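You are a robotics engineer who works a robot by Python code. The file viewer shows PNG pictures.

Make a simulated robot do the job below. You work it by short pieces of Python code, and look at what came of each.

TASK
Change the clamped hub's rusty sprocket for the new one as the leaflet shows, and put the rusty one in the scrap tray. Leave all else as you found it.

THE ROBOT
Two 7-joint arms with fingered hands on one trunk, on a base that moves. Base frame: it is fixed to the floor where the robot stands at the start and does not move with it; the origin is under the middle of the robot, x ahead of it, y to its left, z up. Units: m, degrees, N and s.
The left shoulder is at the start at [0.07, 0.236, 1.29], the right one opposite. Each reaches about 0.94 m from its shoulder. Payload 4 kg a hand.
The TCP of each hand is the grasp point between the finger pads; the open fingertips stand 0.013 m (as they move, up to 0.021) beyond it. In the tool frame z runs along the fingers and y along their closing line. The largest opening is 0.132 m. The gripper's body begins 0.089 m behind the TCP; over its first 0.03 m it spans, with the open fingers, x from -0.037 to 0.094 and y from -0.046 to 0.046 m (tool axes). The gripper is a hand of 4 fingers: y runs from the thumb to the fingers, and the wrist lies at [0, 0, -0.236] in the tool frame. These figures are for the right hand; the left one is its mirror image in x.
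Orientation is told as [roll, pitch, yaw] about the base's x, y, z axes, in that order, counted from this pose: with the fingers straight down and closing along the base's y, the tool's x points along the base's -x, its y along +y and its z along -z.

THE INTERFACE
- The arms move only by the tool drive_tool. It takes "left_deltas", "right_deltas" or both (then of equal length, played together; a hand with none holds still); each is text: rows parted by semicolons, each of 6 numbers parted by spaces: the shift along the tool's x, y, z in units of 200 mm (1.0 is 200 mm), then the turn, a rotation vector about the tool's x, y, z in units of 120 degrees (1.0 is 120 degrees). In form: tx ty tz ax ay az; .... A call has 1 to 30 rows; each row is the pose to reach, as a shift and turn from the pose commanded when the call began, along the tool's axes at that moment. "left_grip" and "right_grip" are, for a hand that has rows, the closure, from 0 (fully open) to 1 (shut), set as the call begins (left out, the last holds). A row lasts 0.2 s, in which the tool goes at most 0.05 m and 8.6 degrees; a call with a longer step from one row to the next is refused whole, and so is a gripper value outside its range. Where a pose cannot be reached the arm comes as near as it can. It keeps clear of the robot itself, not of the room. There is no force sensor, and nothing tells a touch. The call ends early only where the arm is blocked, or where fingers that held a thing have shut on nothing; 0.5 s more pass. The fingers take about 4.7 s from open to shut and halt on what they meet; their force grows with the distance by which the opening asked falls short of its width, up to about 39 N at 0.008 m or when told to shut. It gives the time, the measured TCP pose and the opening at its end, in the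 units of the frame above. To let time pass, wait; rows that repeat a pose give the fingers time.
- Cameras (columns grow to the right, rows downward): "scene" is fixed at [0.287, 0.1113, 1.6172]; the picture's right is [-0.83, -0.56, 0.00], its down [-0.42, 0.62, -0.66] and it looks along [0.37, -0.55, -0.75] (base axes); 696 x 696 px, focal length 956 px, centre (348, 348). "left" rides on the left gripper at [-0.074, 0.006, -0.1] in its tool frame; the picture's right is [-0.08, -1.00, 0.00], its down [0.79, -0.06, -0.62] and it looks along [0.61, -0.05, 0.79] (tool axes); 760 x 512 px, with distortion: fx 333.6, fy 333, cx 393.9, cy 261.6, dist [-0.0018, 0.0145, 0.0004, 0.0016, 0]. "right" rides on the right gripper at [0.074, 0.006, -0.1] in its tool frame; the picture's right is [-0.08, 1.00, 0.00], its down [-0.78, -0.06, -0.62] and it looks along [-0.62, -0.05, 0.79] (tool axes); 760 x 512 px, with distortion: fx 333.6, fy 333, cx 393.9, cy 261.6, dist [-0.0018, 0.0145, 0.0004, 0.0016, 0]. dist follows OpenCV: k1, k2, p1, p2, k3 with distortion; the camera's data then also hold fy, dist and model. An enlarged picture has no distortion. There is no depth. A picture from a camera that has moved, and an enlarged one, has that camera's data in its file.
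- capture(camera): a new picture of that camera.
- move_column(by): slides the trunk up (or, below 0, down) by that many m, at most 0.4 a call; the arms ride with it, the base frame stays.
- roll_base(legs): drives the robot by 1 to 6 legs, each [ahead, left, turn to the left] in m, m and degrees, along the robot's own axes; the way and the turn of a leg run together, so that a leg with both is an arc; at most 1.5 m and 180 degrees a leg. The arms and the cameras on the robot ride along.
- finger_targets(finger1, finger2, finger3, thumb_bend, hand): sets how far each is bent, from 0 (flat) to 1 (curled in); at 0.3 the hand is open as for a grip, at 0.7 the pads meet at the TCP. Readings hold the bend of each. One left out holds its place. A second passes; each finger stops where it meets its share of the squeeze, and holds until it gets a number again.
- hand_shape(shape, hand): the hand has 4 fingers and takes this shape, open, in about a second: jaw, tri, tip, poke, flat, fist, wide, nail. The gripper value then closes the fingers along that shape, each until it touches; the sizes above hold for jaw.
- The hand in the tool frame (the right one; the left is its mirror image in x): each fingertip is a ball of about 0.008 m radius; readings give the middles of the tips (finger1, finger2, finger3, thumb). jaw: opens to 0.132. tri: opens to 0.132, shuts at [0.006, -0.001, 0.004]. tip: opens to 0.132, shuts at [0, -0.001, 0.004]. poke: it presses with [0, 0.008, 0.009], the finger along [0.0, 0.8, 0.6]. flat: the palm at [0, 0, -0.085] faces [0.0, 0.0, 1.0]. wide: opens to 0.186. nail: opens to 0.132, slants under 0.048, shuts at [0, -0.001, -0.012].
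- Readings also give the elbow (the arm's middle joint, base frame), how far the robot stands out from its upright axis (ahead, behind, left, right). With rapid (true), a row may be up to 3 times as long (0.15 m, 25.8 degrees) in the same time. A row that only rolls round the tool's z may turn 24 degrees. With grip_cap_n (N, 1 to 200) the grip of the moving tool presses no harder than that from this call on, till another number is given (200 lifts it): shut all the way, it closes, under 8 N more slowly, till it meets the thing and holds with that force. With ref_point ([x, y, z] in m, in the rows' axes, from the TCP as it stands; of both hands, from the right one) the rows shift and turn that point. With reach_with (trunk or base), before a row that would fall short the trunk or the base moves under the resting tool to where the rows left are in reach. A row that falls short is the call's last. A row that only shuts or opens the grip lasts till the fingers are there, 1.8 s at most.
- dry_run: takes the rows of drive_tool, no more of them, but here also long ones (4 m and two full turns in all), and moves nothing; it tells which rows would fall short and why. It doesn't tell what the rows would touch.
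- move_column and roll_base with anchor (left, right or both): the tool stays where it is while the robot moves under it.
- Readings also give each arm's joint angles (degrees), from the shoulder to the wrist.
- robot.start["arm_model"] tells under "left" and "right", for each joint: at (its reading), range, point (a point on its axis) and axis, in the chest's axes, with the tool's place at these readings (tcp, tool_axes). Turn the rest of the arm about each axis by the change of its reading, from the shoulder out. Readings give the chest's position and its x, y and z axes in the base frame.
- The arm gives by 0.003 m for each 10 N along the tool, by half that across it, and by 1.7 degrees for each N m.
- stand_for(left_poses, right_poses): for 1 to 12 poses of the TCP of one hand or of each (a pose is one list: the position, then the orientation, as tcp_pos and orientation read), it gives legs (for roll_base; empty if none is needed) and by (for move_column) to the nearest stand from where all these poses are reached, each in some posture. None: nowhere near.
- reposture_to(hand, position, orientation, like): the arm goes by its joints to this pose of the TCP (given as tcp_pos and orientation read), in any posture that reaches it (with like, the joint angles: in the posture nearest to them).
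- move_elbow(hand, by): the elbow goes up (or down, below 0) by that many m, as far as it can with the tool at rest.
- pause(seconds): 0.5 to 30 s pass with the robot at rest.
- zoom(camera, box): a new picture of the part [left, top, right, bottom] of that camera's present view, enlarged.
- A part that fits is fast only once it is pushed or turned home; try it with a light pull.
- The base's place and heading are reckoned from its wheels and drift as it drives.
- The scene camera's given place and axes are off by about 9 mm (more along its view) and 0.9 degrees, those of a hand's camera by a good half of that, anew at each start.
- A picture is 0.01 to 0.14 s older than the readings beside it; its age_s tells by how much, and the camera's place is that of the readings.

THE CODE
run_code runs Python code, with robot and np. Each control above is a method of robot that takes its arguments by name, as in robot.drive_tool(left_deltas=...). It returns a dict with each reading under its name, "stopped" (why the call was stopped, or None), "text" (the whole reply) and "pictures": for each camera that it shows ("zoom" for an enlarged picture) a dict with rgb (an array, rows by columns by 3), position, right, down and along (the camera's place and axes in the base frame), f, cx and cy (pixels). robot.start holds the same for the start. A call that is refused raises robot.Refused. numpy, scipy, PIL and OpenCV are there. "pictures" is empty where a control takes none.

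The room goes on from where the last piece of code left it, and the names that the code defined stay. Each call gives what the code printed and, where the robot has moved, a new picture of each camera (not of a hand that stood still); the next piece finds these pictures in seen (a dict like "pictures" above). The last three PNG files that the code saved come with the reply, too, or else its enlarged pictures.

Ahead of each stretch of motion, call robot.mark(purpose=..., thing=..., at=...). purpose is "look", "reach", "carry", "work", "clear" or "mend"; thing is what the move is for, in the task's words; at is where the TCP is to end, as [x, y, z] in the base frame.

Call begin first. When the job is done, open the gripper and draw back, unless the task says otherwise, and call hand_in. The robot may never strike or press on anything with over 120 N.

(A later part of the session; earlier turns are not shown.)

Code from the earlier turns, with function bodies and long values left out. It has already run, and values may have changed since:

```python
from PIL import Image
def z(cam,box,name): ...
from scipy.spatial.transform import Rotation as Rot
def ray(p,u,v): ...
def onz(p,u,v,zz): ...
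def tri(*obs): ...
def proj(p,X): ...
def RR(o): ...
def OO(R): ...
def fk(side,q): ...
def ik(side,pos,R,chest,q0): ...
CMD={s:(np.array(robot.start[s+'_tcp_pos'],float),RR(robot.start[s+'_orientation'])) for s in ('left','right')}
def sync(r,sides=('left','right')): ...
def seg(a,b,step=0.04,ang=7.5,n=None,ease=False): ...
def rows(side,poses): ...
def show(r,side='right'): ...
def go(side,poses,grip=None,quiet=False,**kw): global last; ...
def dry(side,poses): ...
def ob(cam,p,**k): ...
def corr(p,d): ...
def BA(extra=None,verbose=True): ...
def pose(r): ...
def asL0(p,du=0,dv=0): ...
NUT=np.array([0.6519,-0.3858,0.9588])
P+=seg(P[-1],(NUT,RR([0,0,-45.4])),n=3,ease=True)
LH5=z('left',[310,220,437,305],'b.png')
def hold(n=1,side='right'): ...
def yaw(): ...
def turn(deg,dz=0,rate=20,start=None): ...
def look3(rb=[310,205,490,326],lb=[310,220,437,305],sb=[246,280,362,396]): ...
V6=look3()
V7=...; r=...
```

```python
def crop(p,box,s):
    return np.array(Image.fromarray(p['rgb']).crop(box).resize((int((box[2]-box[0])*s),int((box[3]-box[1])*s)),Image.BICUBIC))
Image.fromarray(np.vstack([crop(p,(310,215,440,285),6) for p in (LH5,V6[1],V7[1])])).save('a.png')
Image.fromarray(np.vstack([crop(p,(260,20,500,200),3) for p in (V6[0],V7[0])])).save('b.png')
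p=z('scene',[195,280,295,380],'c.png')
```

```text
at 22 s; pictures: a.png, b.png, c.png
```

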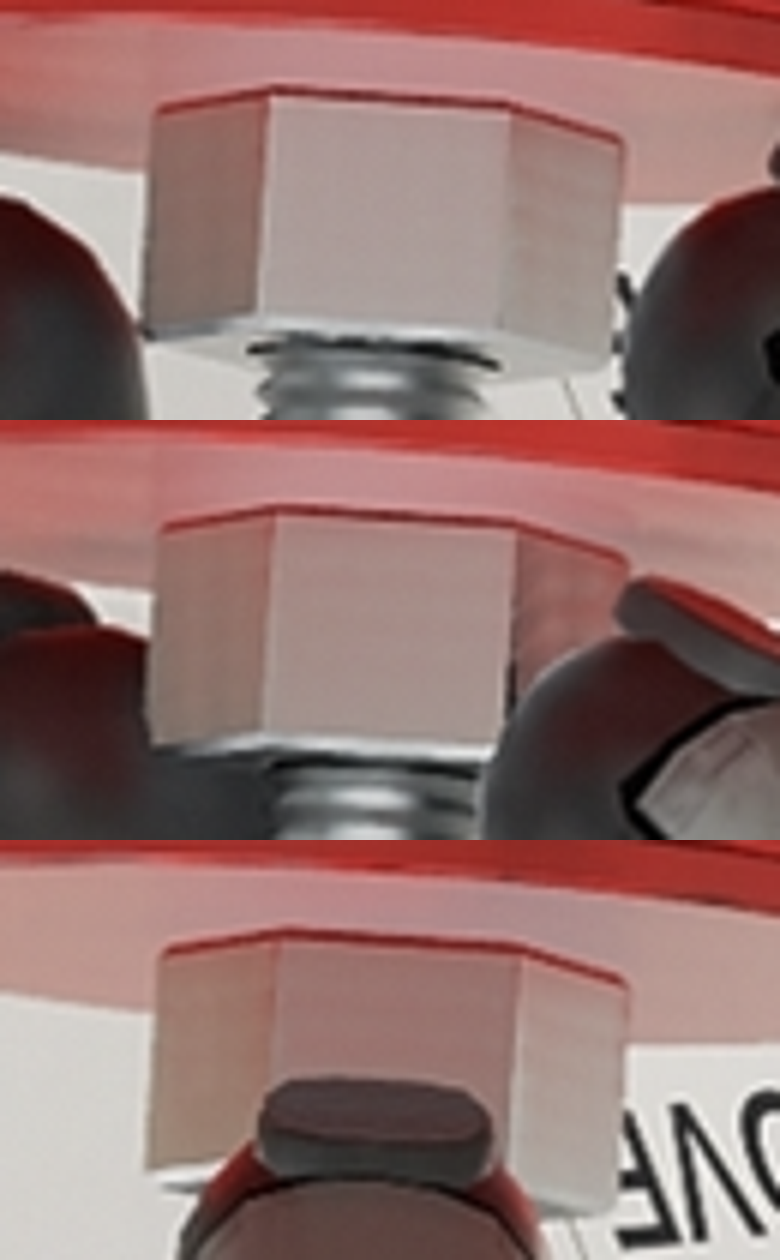

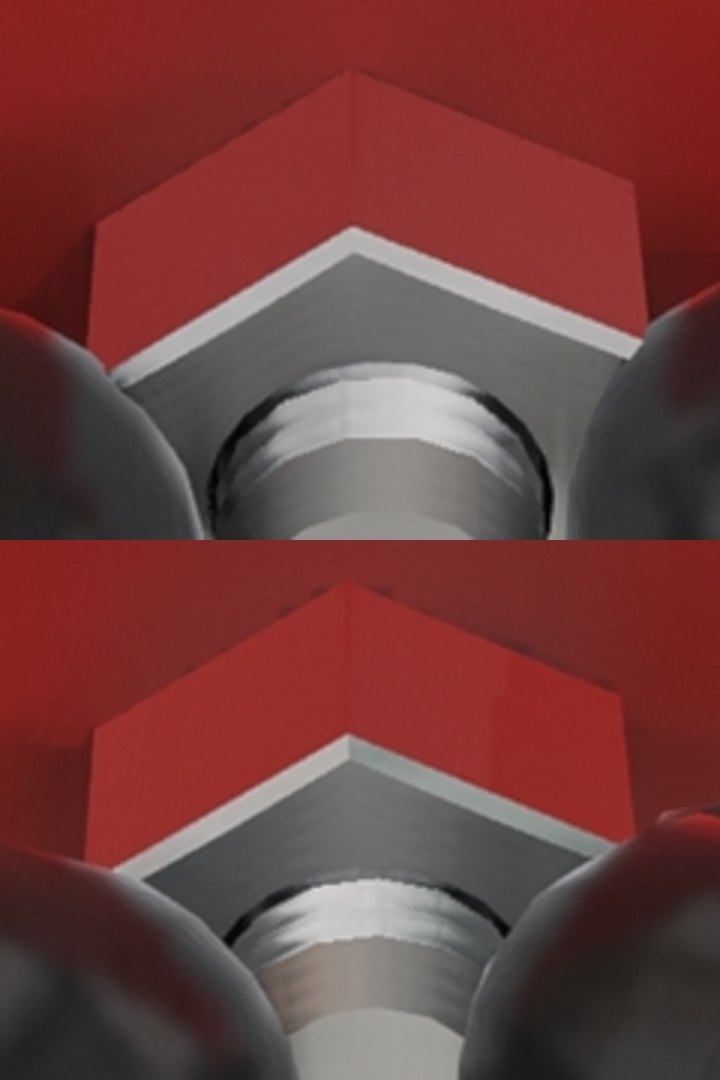

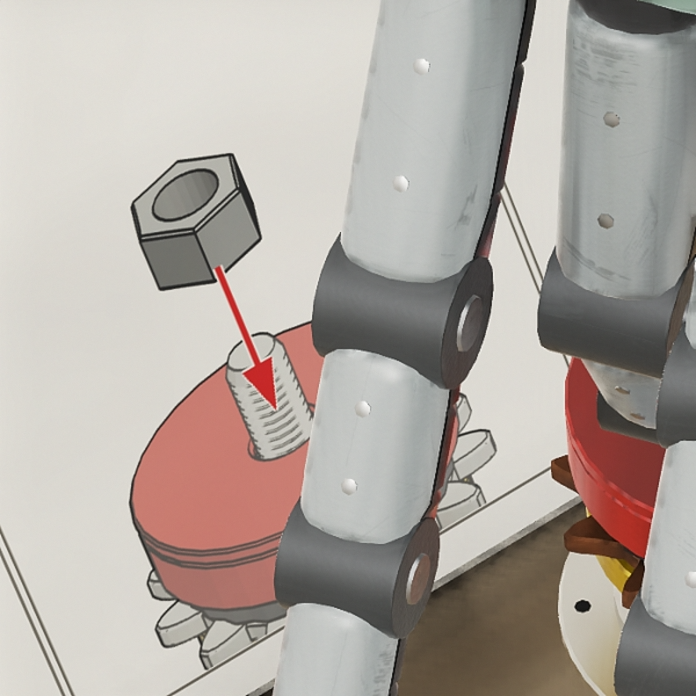

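```python
robot.mark(purpose='mend',thing='hub nut',at=(NUT-[0,0,0.015]).tolist())
r=robot.hand_shape(shape='nail',hand='right');show(r)
P=turn(120,dz=0.002,rate=8)
P=[(np.r_[p[:2],NUT[2]+0.002],R) for p,R in P]
r=go('right',P+[P[-1]]*2,grip=0.79,grip_cap_n=20)
r8=r
V8=look3()
```

```text
t 22.8 stopped None pos [0.6518, -0.3861, 0.9593] ori [0.1, 0.2, 14.7] open 0.1304 
  bend [0.05, 0.33, 0.05, 0.32] tips [[0.0231, 0.0975, -0.0081], [-0.0002, 0.0678, 0.0073], [-0.0224, 0.0981, -0.0077], [0.0, -0.07, 0.0056]] 
  q [114.2, 31.9, -126.8, 110.3, -61.2, 11.3, 59.8] cmd [ 0.6519 -0.3858  0.9588] [ 0.   0.  14.6] chest [0.1586, -0.2057, 1.2904]
t 26.3 stopped None pos [0.652, -0.3865, 0.9605] ori [0.0, 0.1, 135.0] open 0.0264 
  bend [0.02, 0.67, 0.02, 0.5] tips [[0.023, 0.101, -0.0105], [0.0007, 0.0222, -0.0115], [-0.0235, 0.102, -0.0097], [0.0007, -0.0237, -0.0121]] 
  q [113.8, 32.4, -125.6, 110.5, -62.4, 10.9, -60.5] cmd [ 0.6519 -0.3858  0.9608] [  0.    0.  134.6] chest [0.1601, -0.2062, 1.2879]
at 26 s; pictures: scene, right, a.png, b.png, c.png
```

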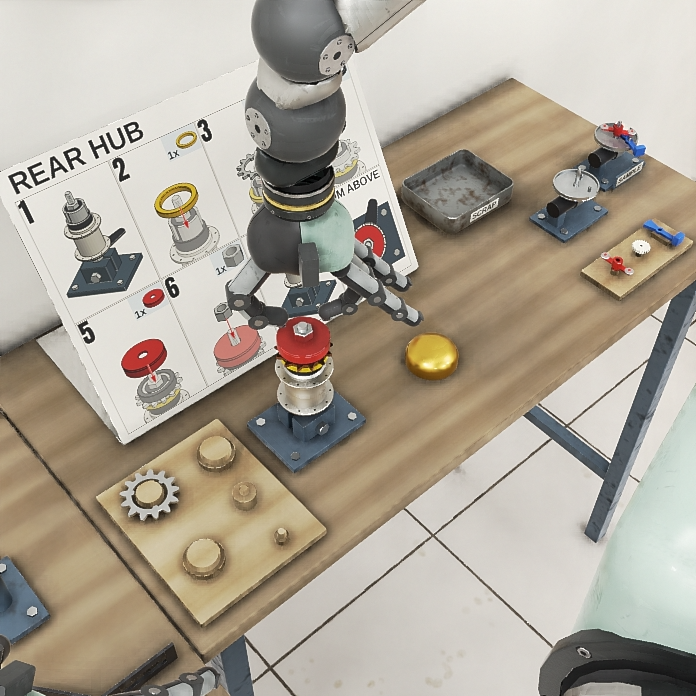

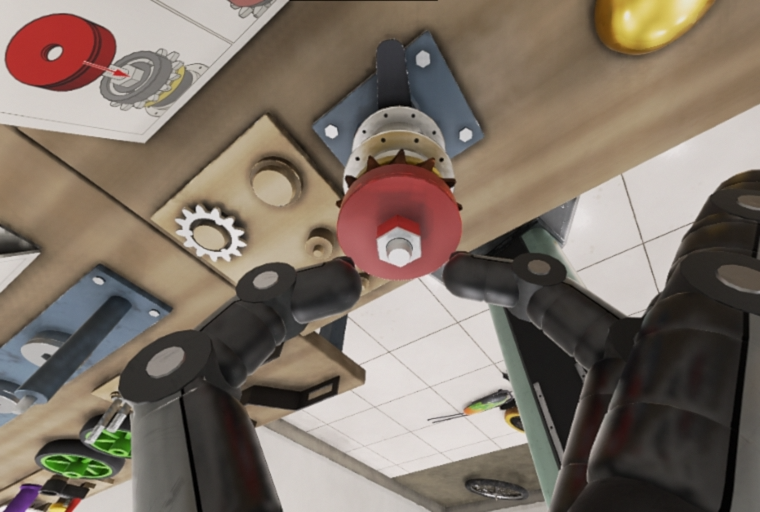

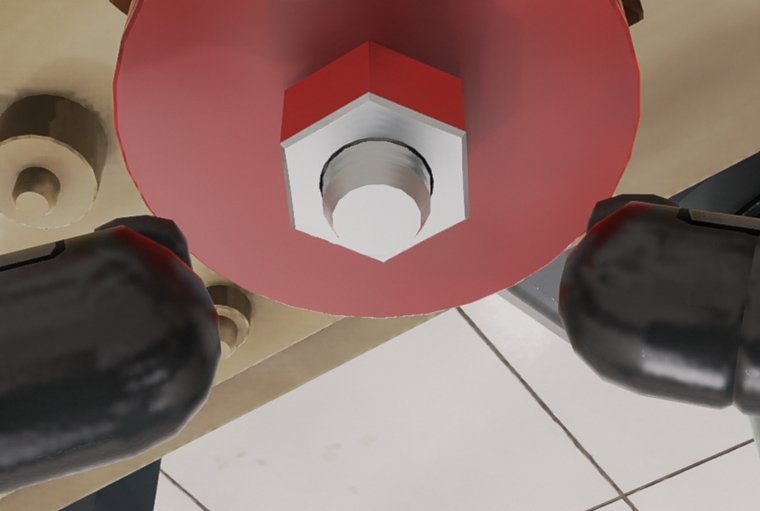

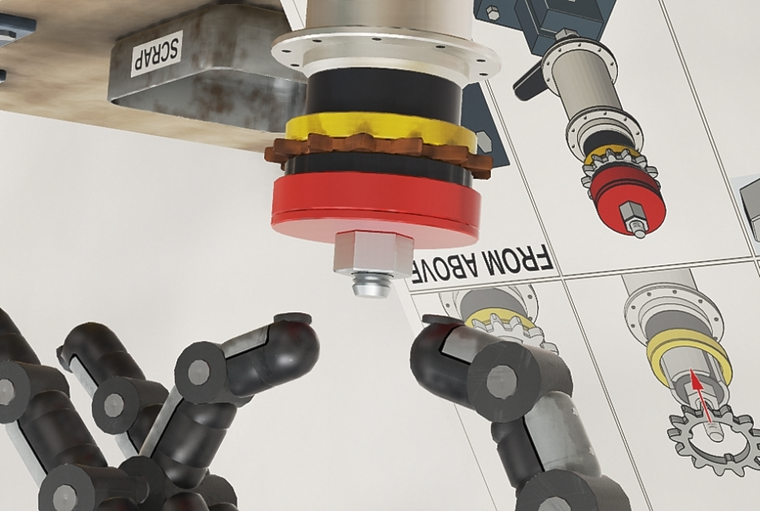

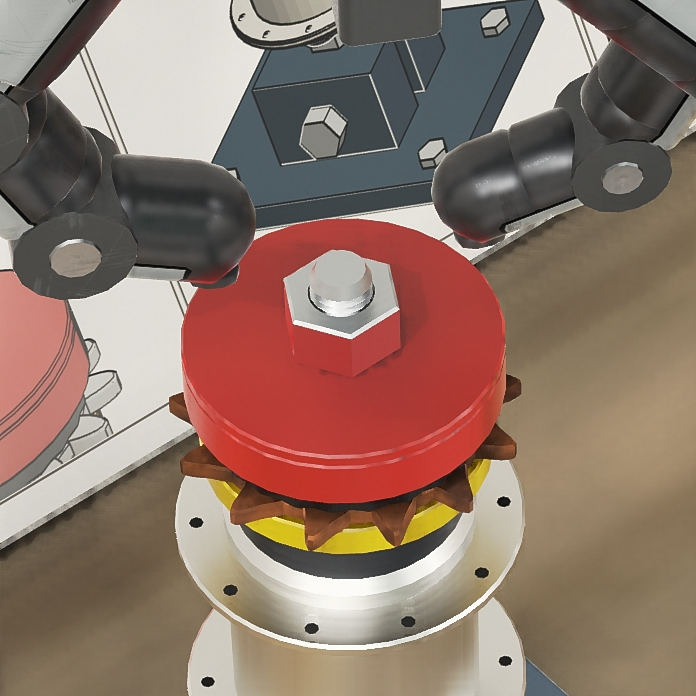

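```python
R=CMD['right'][1]
NUTN=np.array([0.6519,-0.3858,0.9410])+R@[-0.0003,-0.0006,0]
robot.mark(purpose='reach',thing='hub nut',at=NUTN.tolist())
r=go('right',seg(CMD['right'],(NUTN,R),n=4,ease=True))
V9=look3()
r=go('right',hold(2),grip=1.0,grip_cap_n=6)
r10=r
V10=look3()
```

```text
t 27.4 stopped None pos [0.6519, -0.3856, 0.941] ori [0.0, 0.1, 134.9] open 0.0264 
  bend [0.02, 0.67, 0.02, 0.5] tips [[0.023, 0.101, -0.0105], [0.0007, 0.0222, -0.0115], [-0.0235, 0.102, -0.0097], [0.0007, -0.0237, -0.0121]] 
  q [111.3, 31.7, -126.2, 109.3, -61.2, 9.0, -60.8] cmd [ 0.6521 -0.3852  0.941 ] [  0.    0.  134.6] chest [0.1602, -0.2063, 1.2879]
t 29.1 stopped None pos [0.6515, -0.386, 0.9409] ori [-0.1, 0.1, 134.9] open 0.0134 
  bend [0.17, 0.72, 0.17, 0.55] tips [[0.0228, 0.0884, -0.0006], [0.0004, 0.013, -0.0115], [-0.0228, 0.0879, -0.0018], [-0.0006, -0.0172, -0.0122]] 
  q [111.4, 31.8, -126.2, 109.4, -61.2, 9.0, -60.8] cmd [ 0.6521 -0.3852  0.941 ] [  0.    0.  134.6] chest [0.1599, -0.2065, 1.2879]
at 29 s; pictures: scene, right, a.png, b.png, c.png
```

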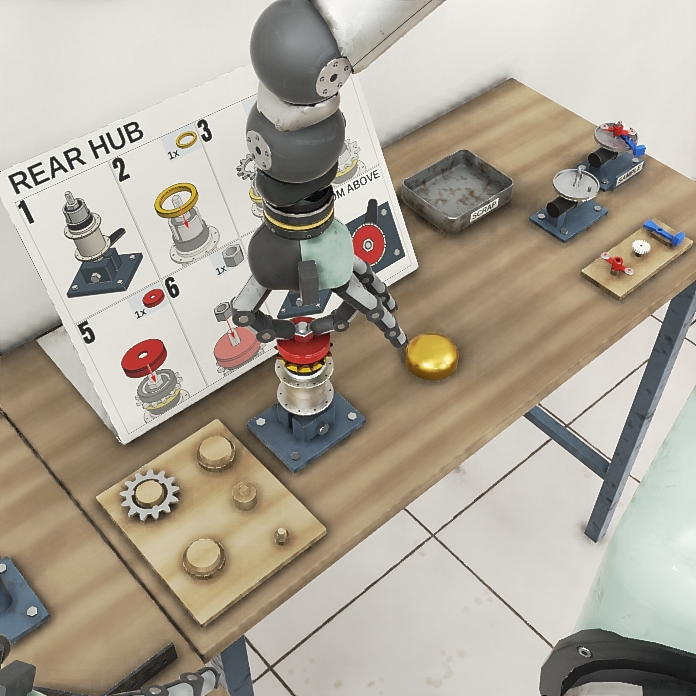

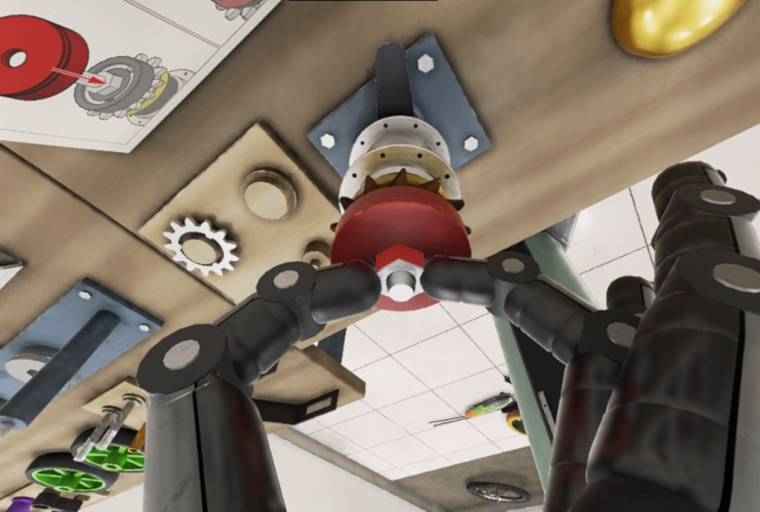

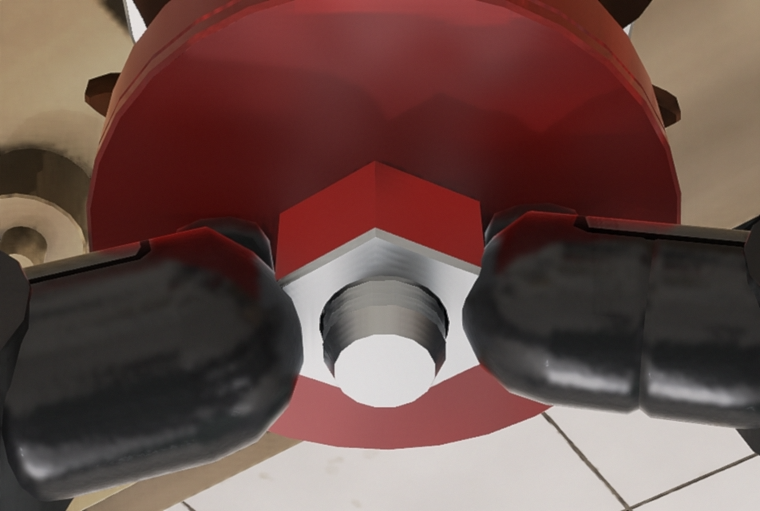

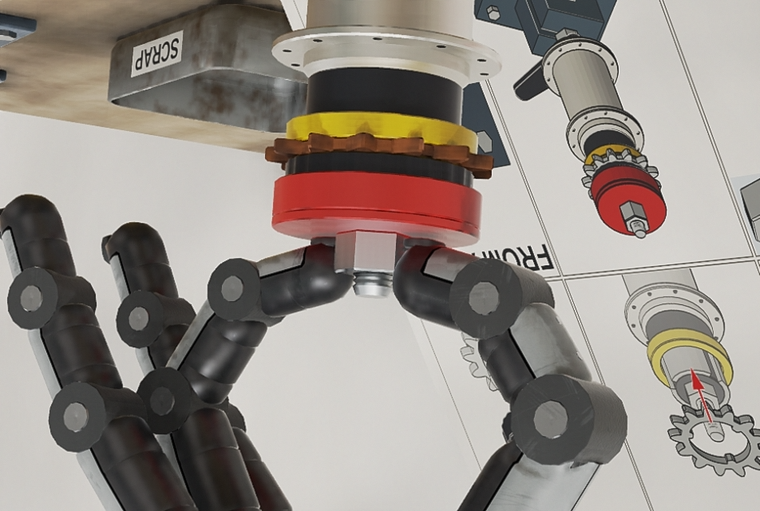

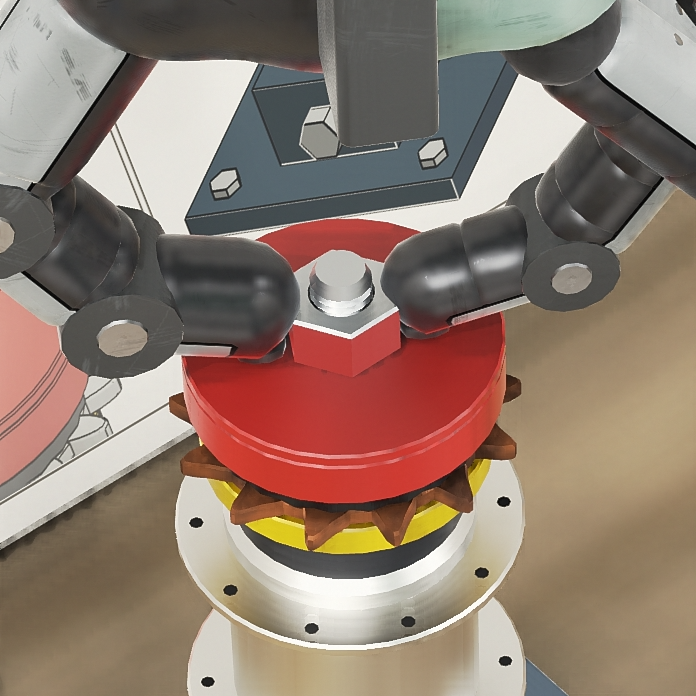

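```python
robot.mark(purpose='work',thing='hub nut',at=(NUTN+[0,0,0.03]).tolist())
r=go('right',[(NUTN+[0,0,0.0018],R)])
V11=look3()
```

```text
t 29.6 stopped None pos [0.6521, -0.3843, 0.9414] ori [-0.1, 0.1, 134.9] open 0.0128 
  bend [0.25, 0.72, 0.25, 0.55] tips [[0.0229, 0.0795, 0.0026], [0.0004, 0.013, -0.0115], [-0.0224, 0.0793, 0.0034], [-0.0006, -0.0172, -0.0122]] 
  q [111.4, 31.9, -126.1, 109.5, -61.2, 9.0, -60.8] cmd [ 0.6521 -0.3852  0.9428] [  0.    0.  134.6] chest [0.1601, -0.2065, 1.2879]
at 30 s; pictures: scene, a.png, b.png, c.png
```

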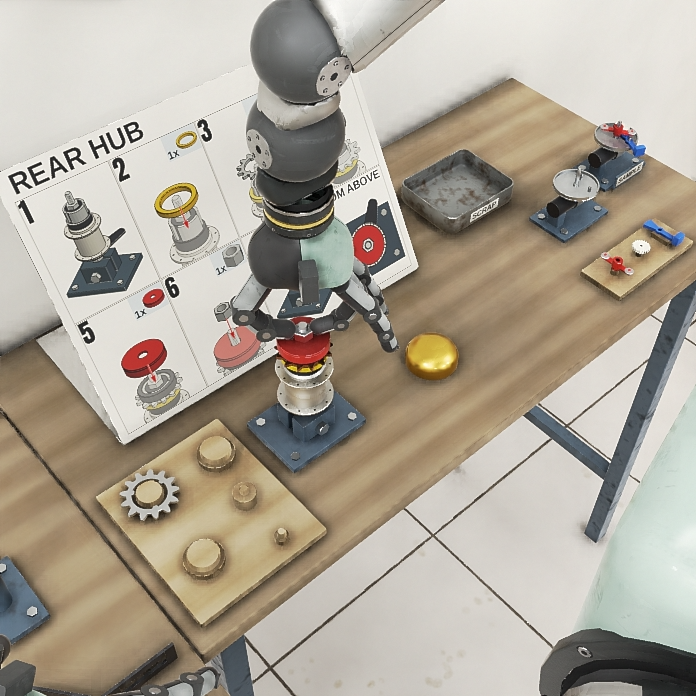

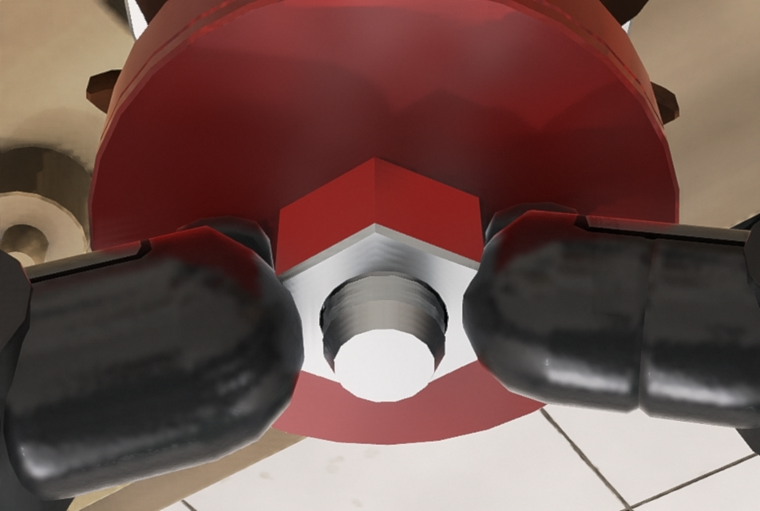

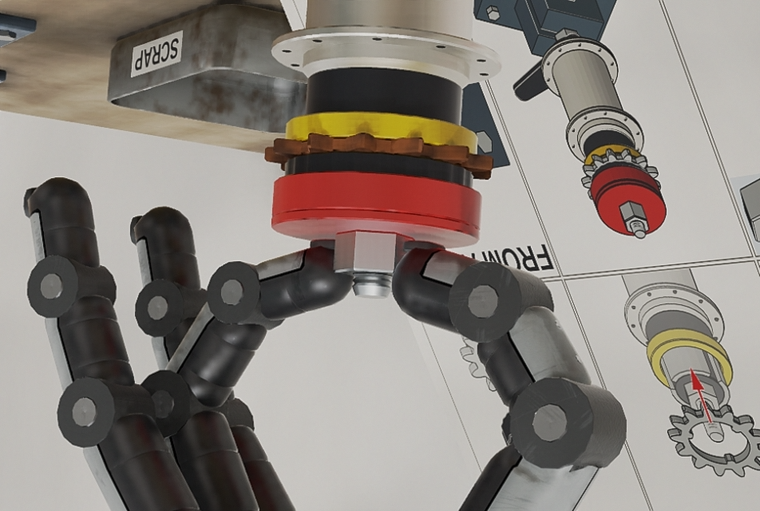

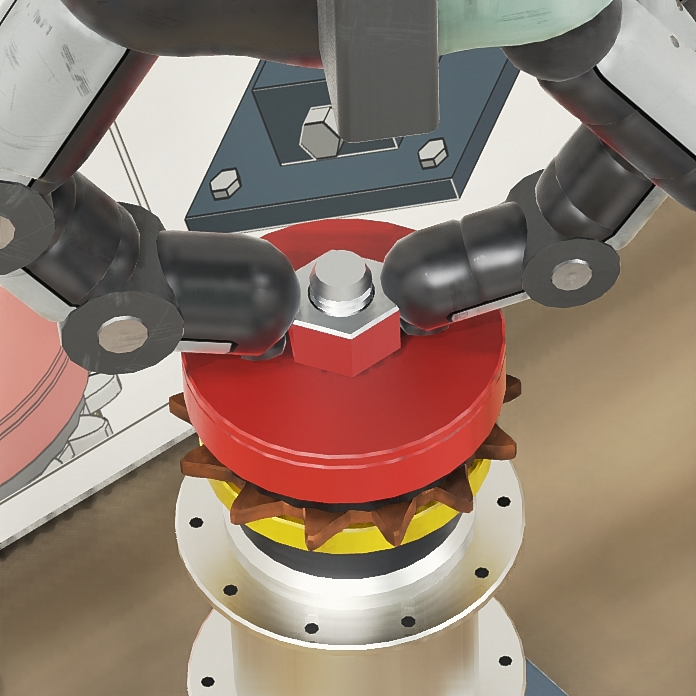

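```python
r=go('right',turn(90,dz=0.0003,rate=12,start=(NUTN+[0,0,0.0002],R)))
V12=look3()
```

```text
t 31.6 stopped None pos [0.6524, -0.3842, 0.9412] ori [-0.1, 0.1, -135.2] open 0.0131 
  bend [0.25, 0.72, 0.25, 0.55] tips [[0.0229, 0.0795, 0.0026], [0.0004, 0.013, -0.0115], [-0.0224, 0.0793, 0.0034], [0.0002, -0.0157, -0.0134]] 
  q [113.3, 30.9, -129.0, 109.7, -58.4, 10.0, -150.0] cmd [ 0.6521 -0.3852  0.9415] [   0.     0.  -135.4] chest [0.1601, -0.2064, 1.2881]
at 32 s; pictures: scene, right, a.png, b.png, c.png
```

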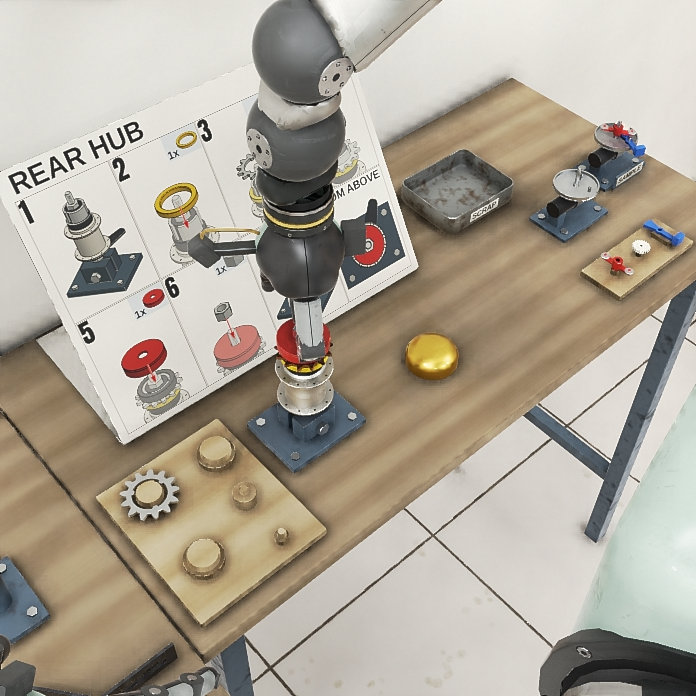

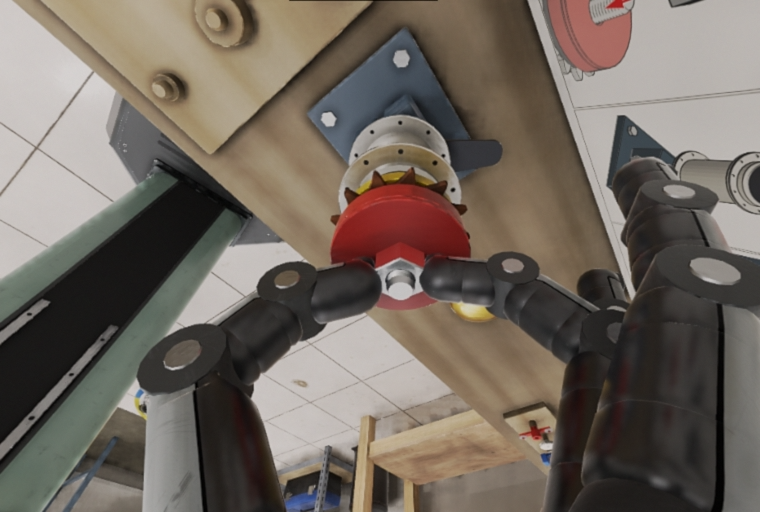

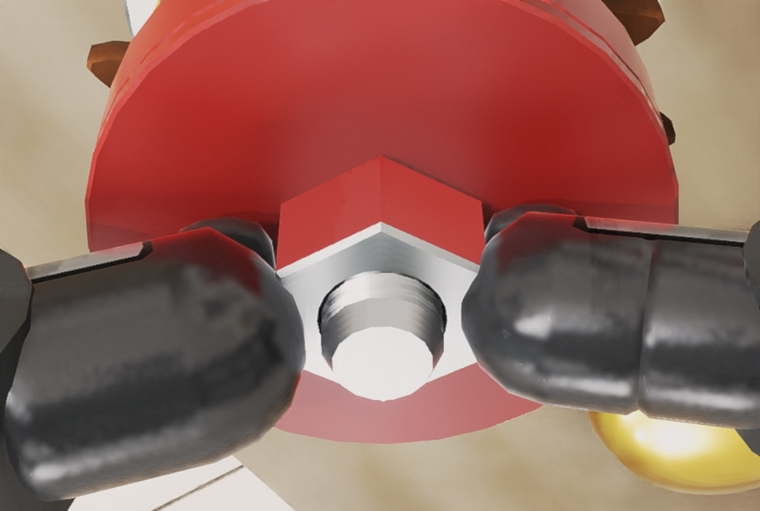

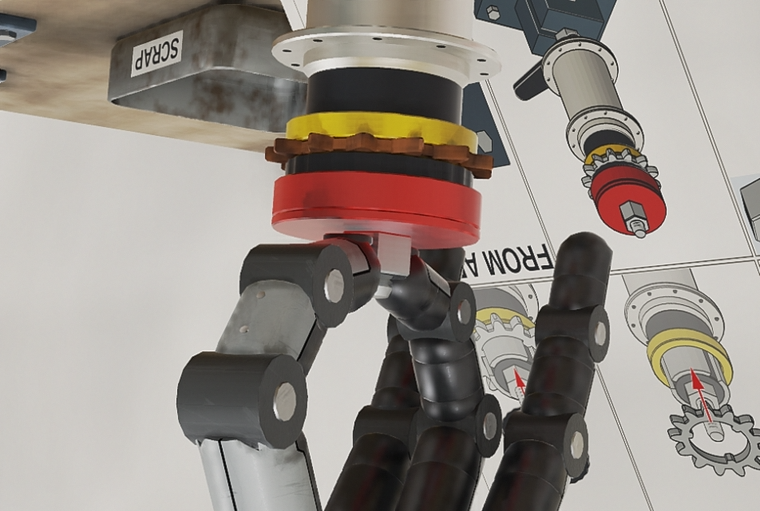

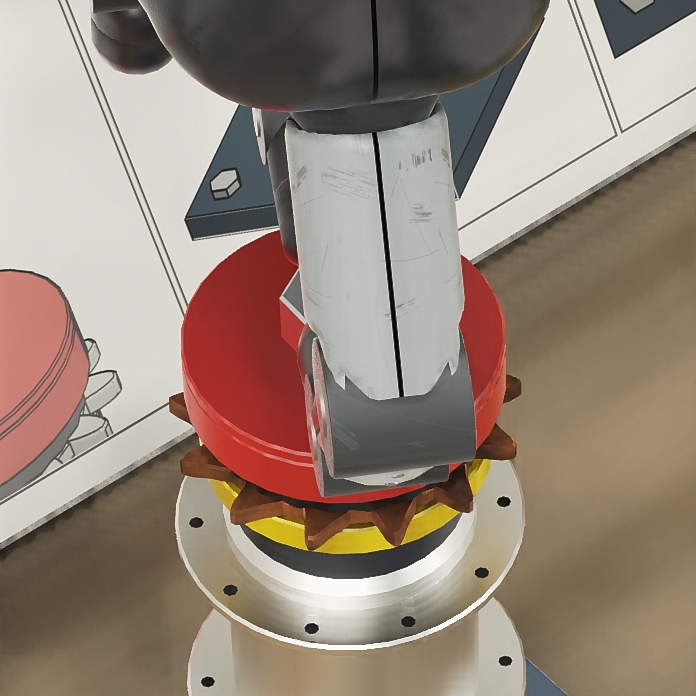

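```python
Image.fromarray(np.vstack([crop(p,(330,215,440,285),6) for p in (LH5,V8[1],V11[1],V12[1])])).save('a.png')
```

```text
at 32 s; pictures: a.png
```

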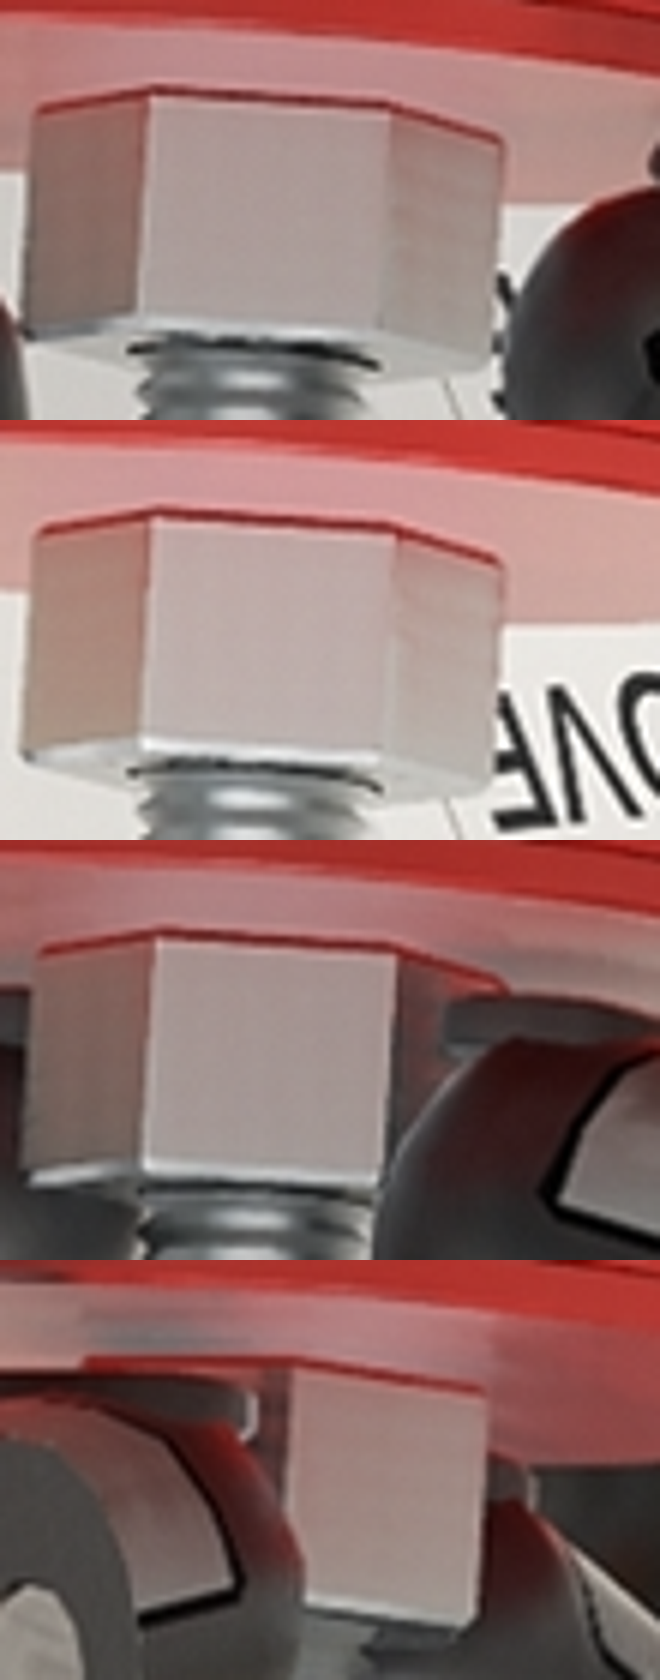

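```python
AX=NUTN[:2].copy()
def stroke(sign,zg,dz,cap=7,deg=300,back=300,opn=0.80):
    p,R=CMD['right']
    P=hold(1)+turn(-sign*back,dz=zg-p[2],rate=23.1)
    P=[(np.r_[AX,a[2]],b) for a,b in P]
    r=go('right',P,grip=opn,grip_cap_n=20,quiet=True)
    if r['stopped']: return None
    o=r['right_opening']
    r=go('right',hold(1),grip=1.0,grip_cap_n=cap,quiet=True)
    A=look3()
    print('open',o,'closed',r['right_opening'],r['right_tcp_pos'],r['right_orientation'],r['right_joint angles'],r['time'])
    if r['stopped'] or not 0.0115<r['right_opening']<0.0175: return A,None
    r=go('right',turn(sign*deg,dz=dz,rate=23.1),quiet=True)
    print('   end',r['right_opening'],r['right_tcp_pos'],r['right_orientation'],r['right_joint angles'],r['time'],r['stopped'])
    return A,look3()
ST=[stroke(1,0.9410,0.0013)]
def sheet(views,name='d.png',lb=(300,205,450,325)):
    Image.fromarray(np.vstack([np.hstack([crop(v[1],lb,4),crop(v[0],(230,170,530,410),2)]) for v in views if v is not None])).save(name)
sheet([V12,*ST[-1]])
```

```text
open 0.0261 closed 0.0139 [0.6527, -0.3844, 0.941] [0.0, -0.2, -75.2] [101.8, 35.8, -112.5, 107.8, -72.5, 4.3, 145.9] 37.5
   end 0.013 [0.6531, -0.3854, 0.9421] [0.2, 0.1, -135.2] [113.0, 30.8, -128.5, 109.7, -59.2, 9.9, -150.0] 40.6 None
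at 41 s; pictures: scene, b.png, c.png, d.png
```

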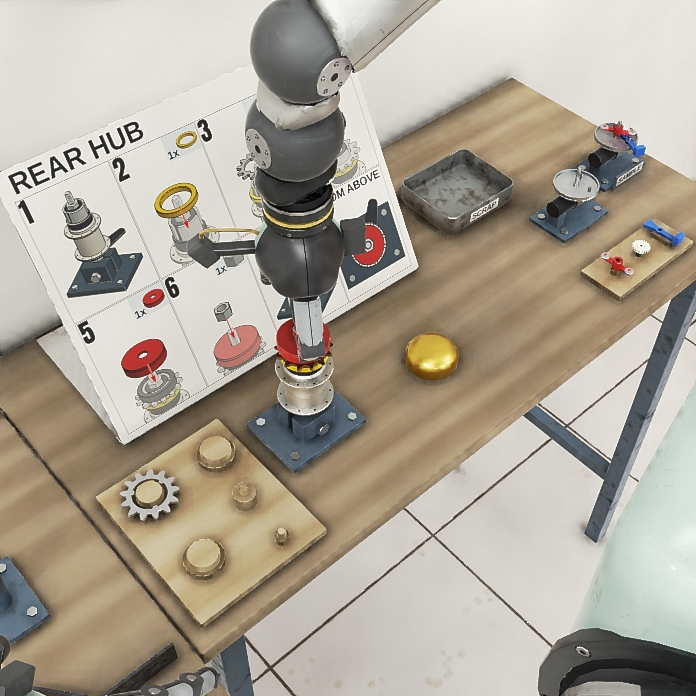

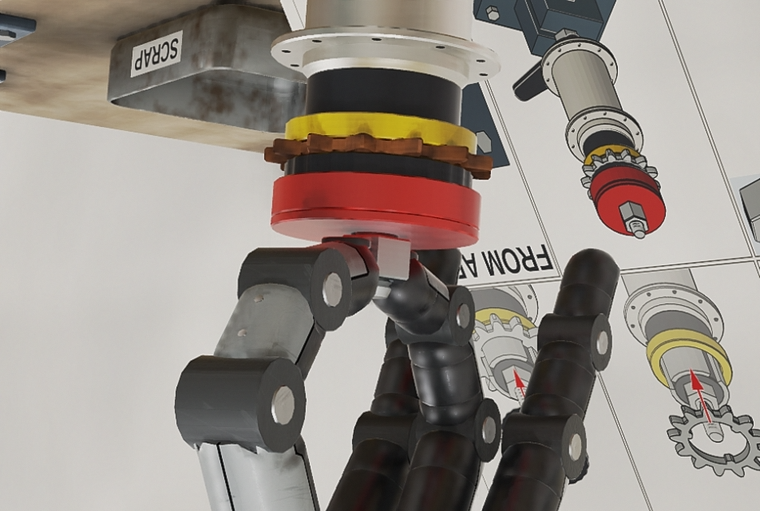

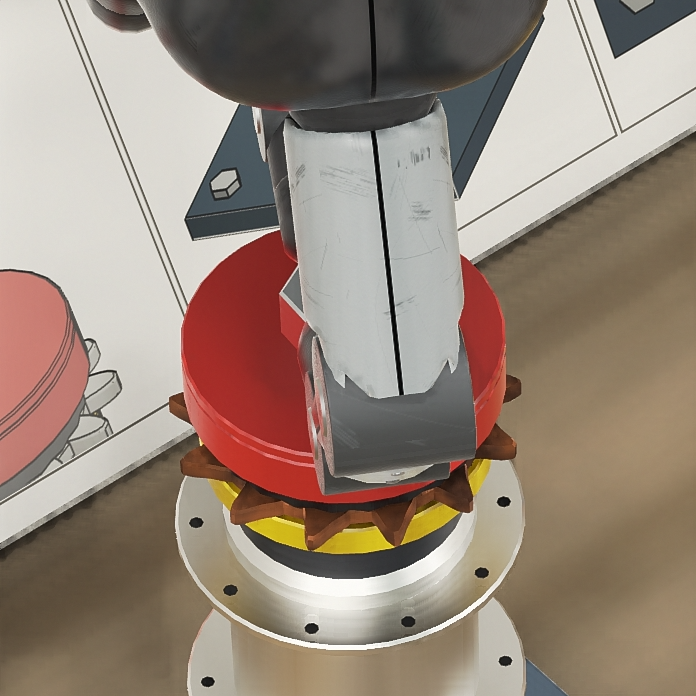

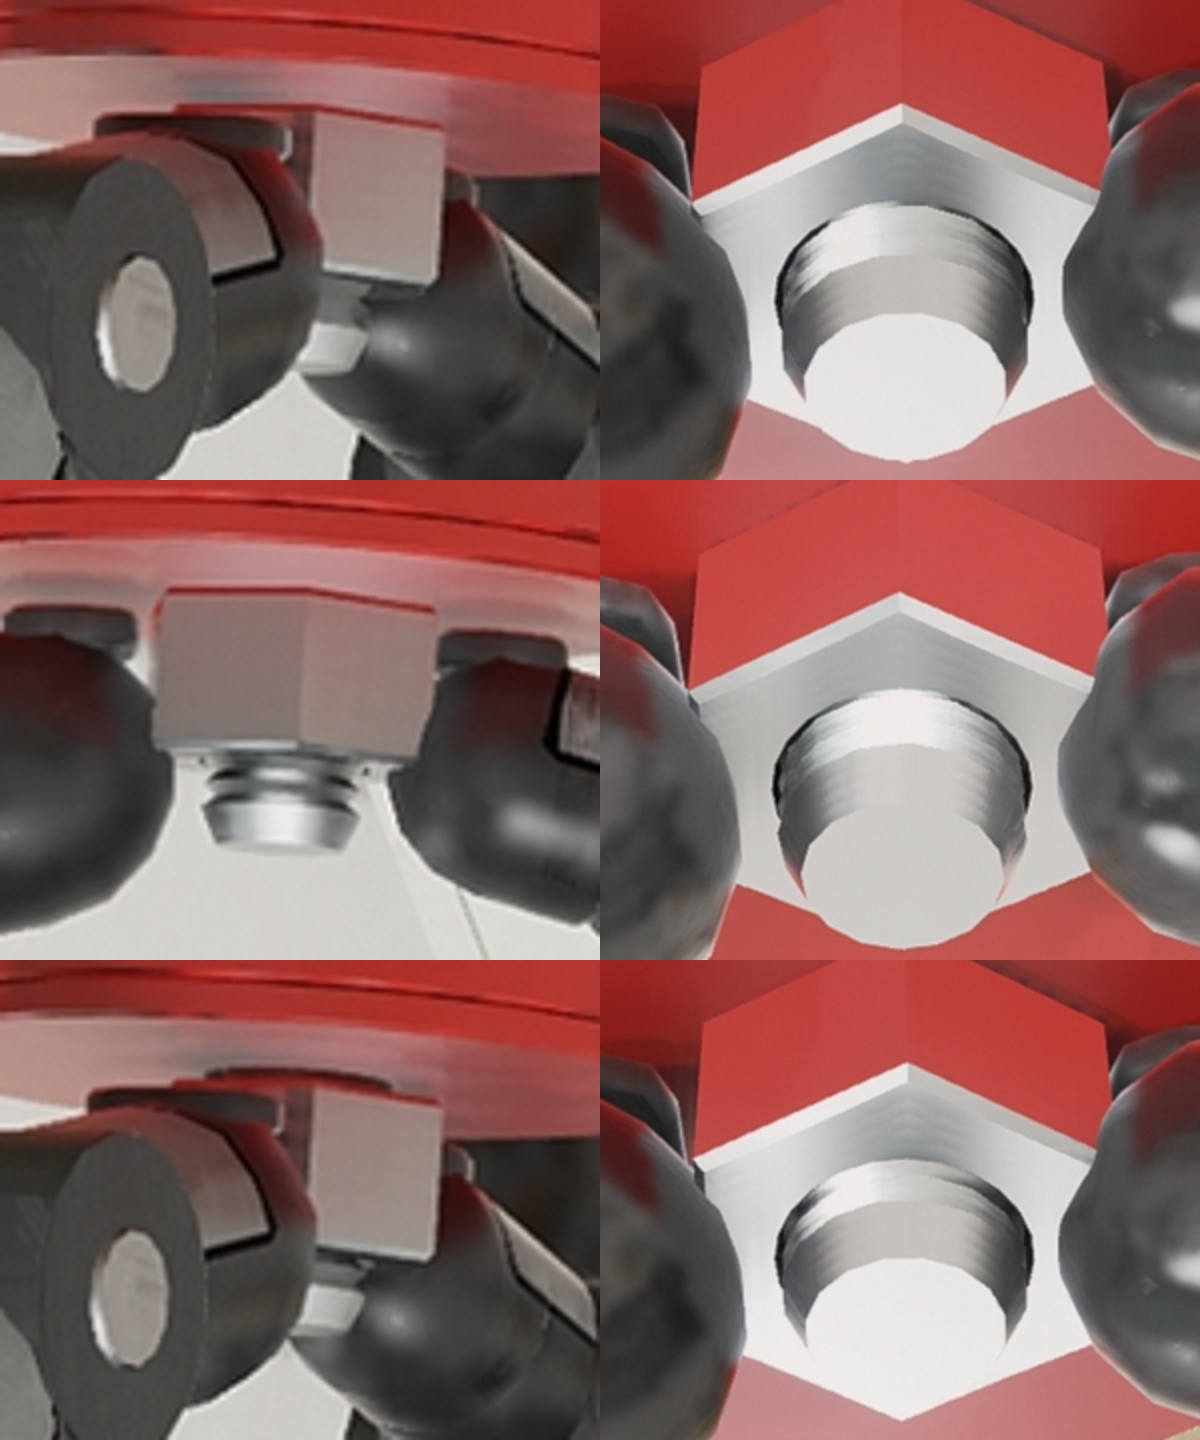

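```python
p,R=CMD['right']
r=go('right',[(p+[0,0,0.0015],R)])
V13=look3()
sheet([ST[-1][1],V13])
```

```text
t 41.0 stopped None pos [0.6533, -0.3852, 0.9423] ori [0.2, -0.2, -135.2] open 0.0128 
  bend [0.19, 0.72, 0.27, 0.55] tips [[0.0236, 0.0841, 0.0007], [0.0009, 0.0141, -0.011], [-0.0229, 0.077, 0.0036], [0.0001, -0.0172, -0.0128]] 
  q [113.1, 30.9, -128.4, 109.8, -59.3, 9.9, -149.8] cmd [ 0.6521 -0.3852  0.9438] [   0.     0.  -135.4] chest [0.1594, -0.2051, 1.2903]
at 41 s; pictures: scene, b.png, c.png, d.png
```

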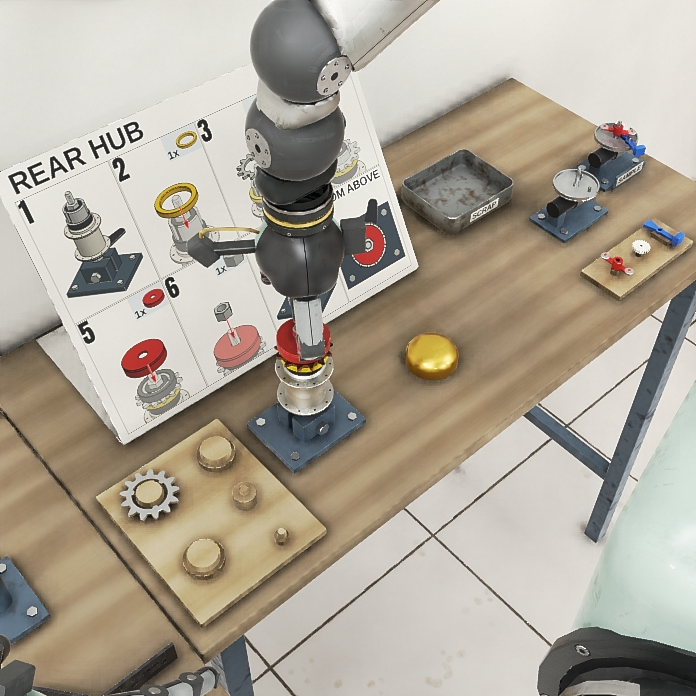

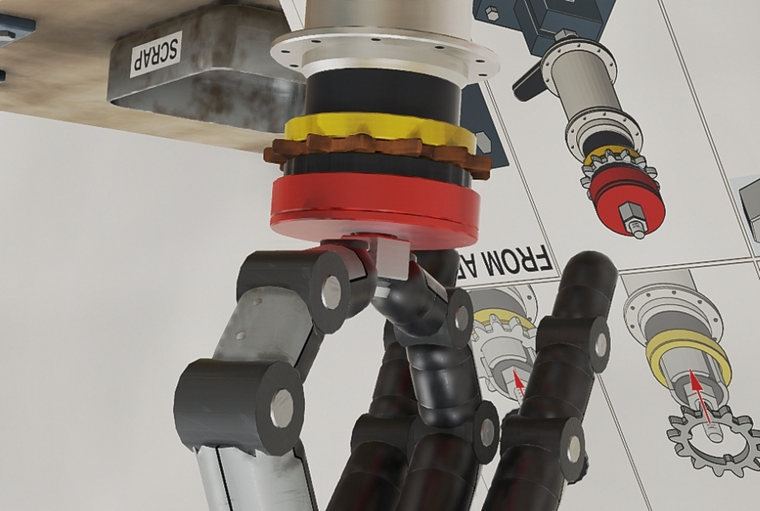

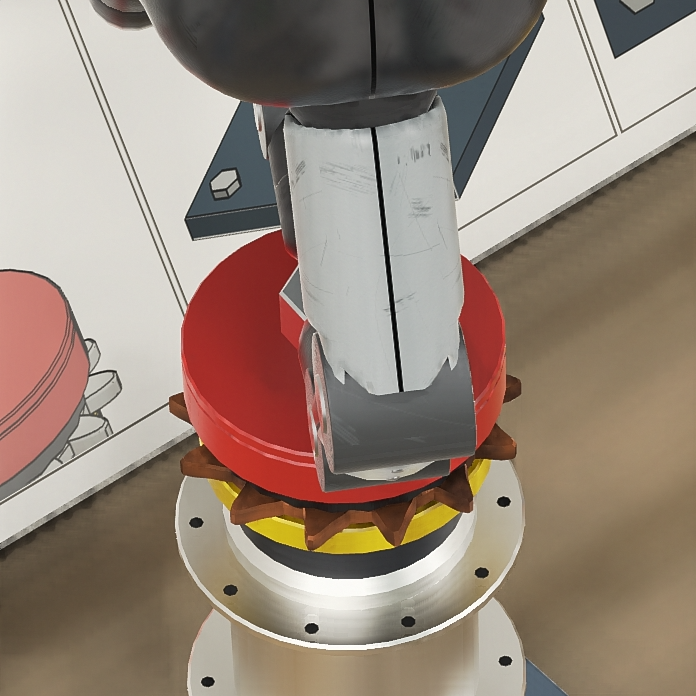

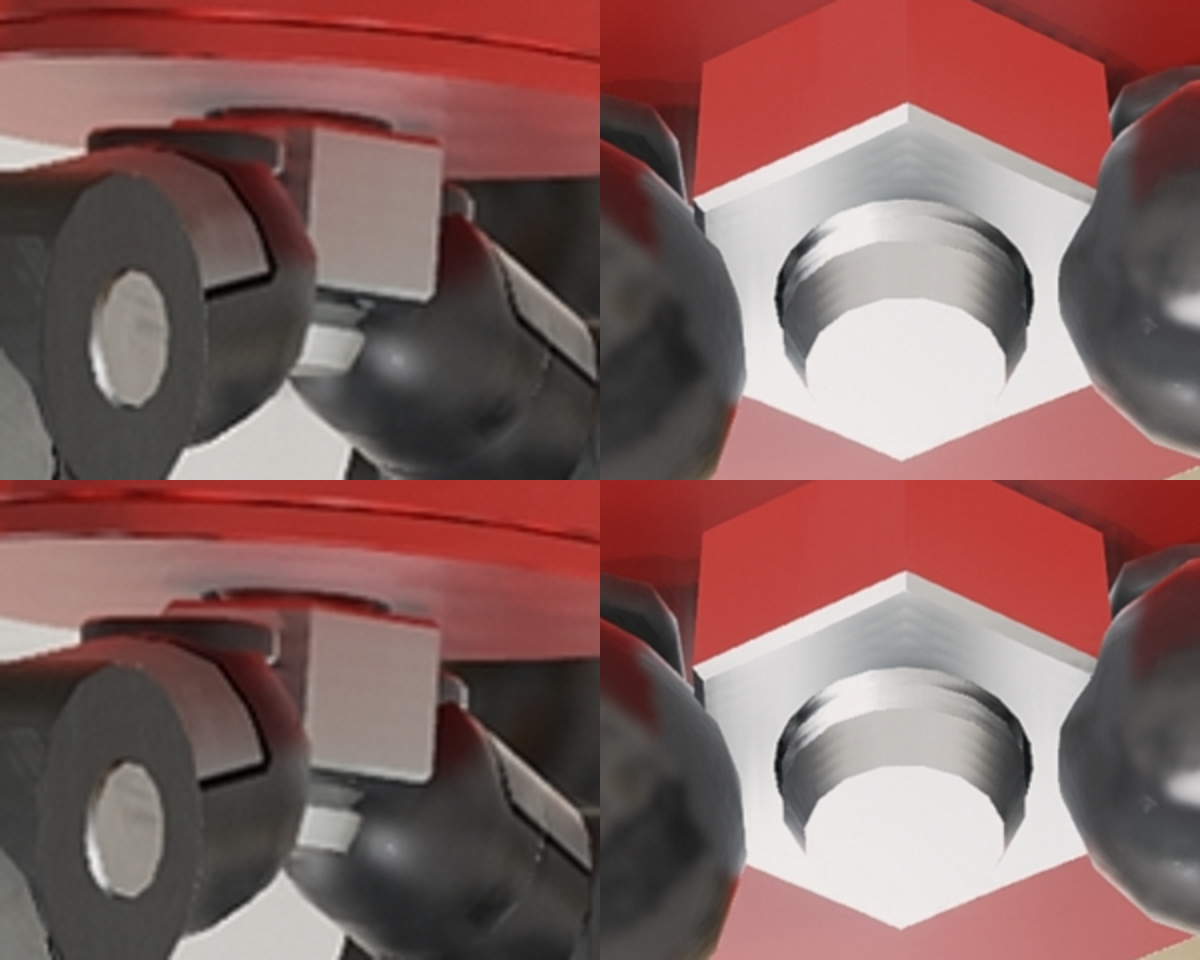

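```python
import os
def only(*keep):
    for n in 'abcd':
        if n not in keep and os.path.exists(n+'.png'): os.remove(n+'.png')
ST.append(stroke(1,0.9412,0.0023))
sheet([*ST[-1]]);only('d')
```

```text
open 0.0267 closed 0.0142 [0.654, -0.3858, 0.9418] [0.1, -0.2, -75.1] [102.6, 35.9, -113.3, 108.1, -71.7, 4.5, 146.1] 46.8
   end 0.0129 [0.653, -0.3851, 0.9429] [0.1, -0.1, -135.0] [113.5, 30.6, -128.9, 109.7, -58.9, 10.3, -150.1] 49.9 None
at 50 s; pictures: scene, d.png
```

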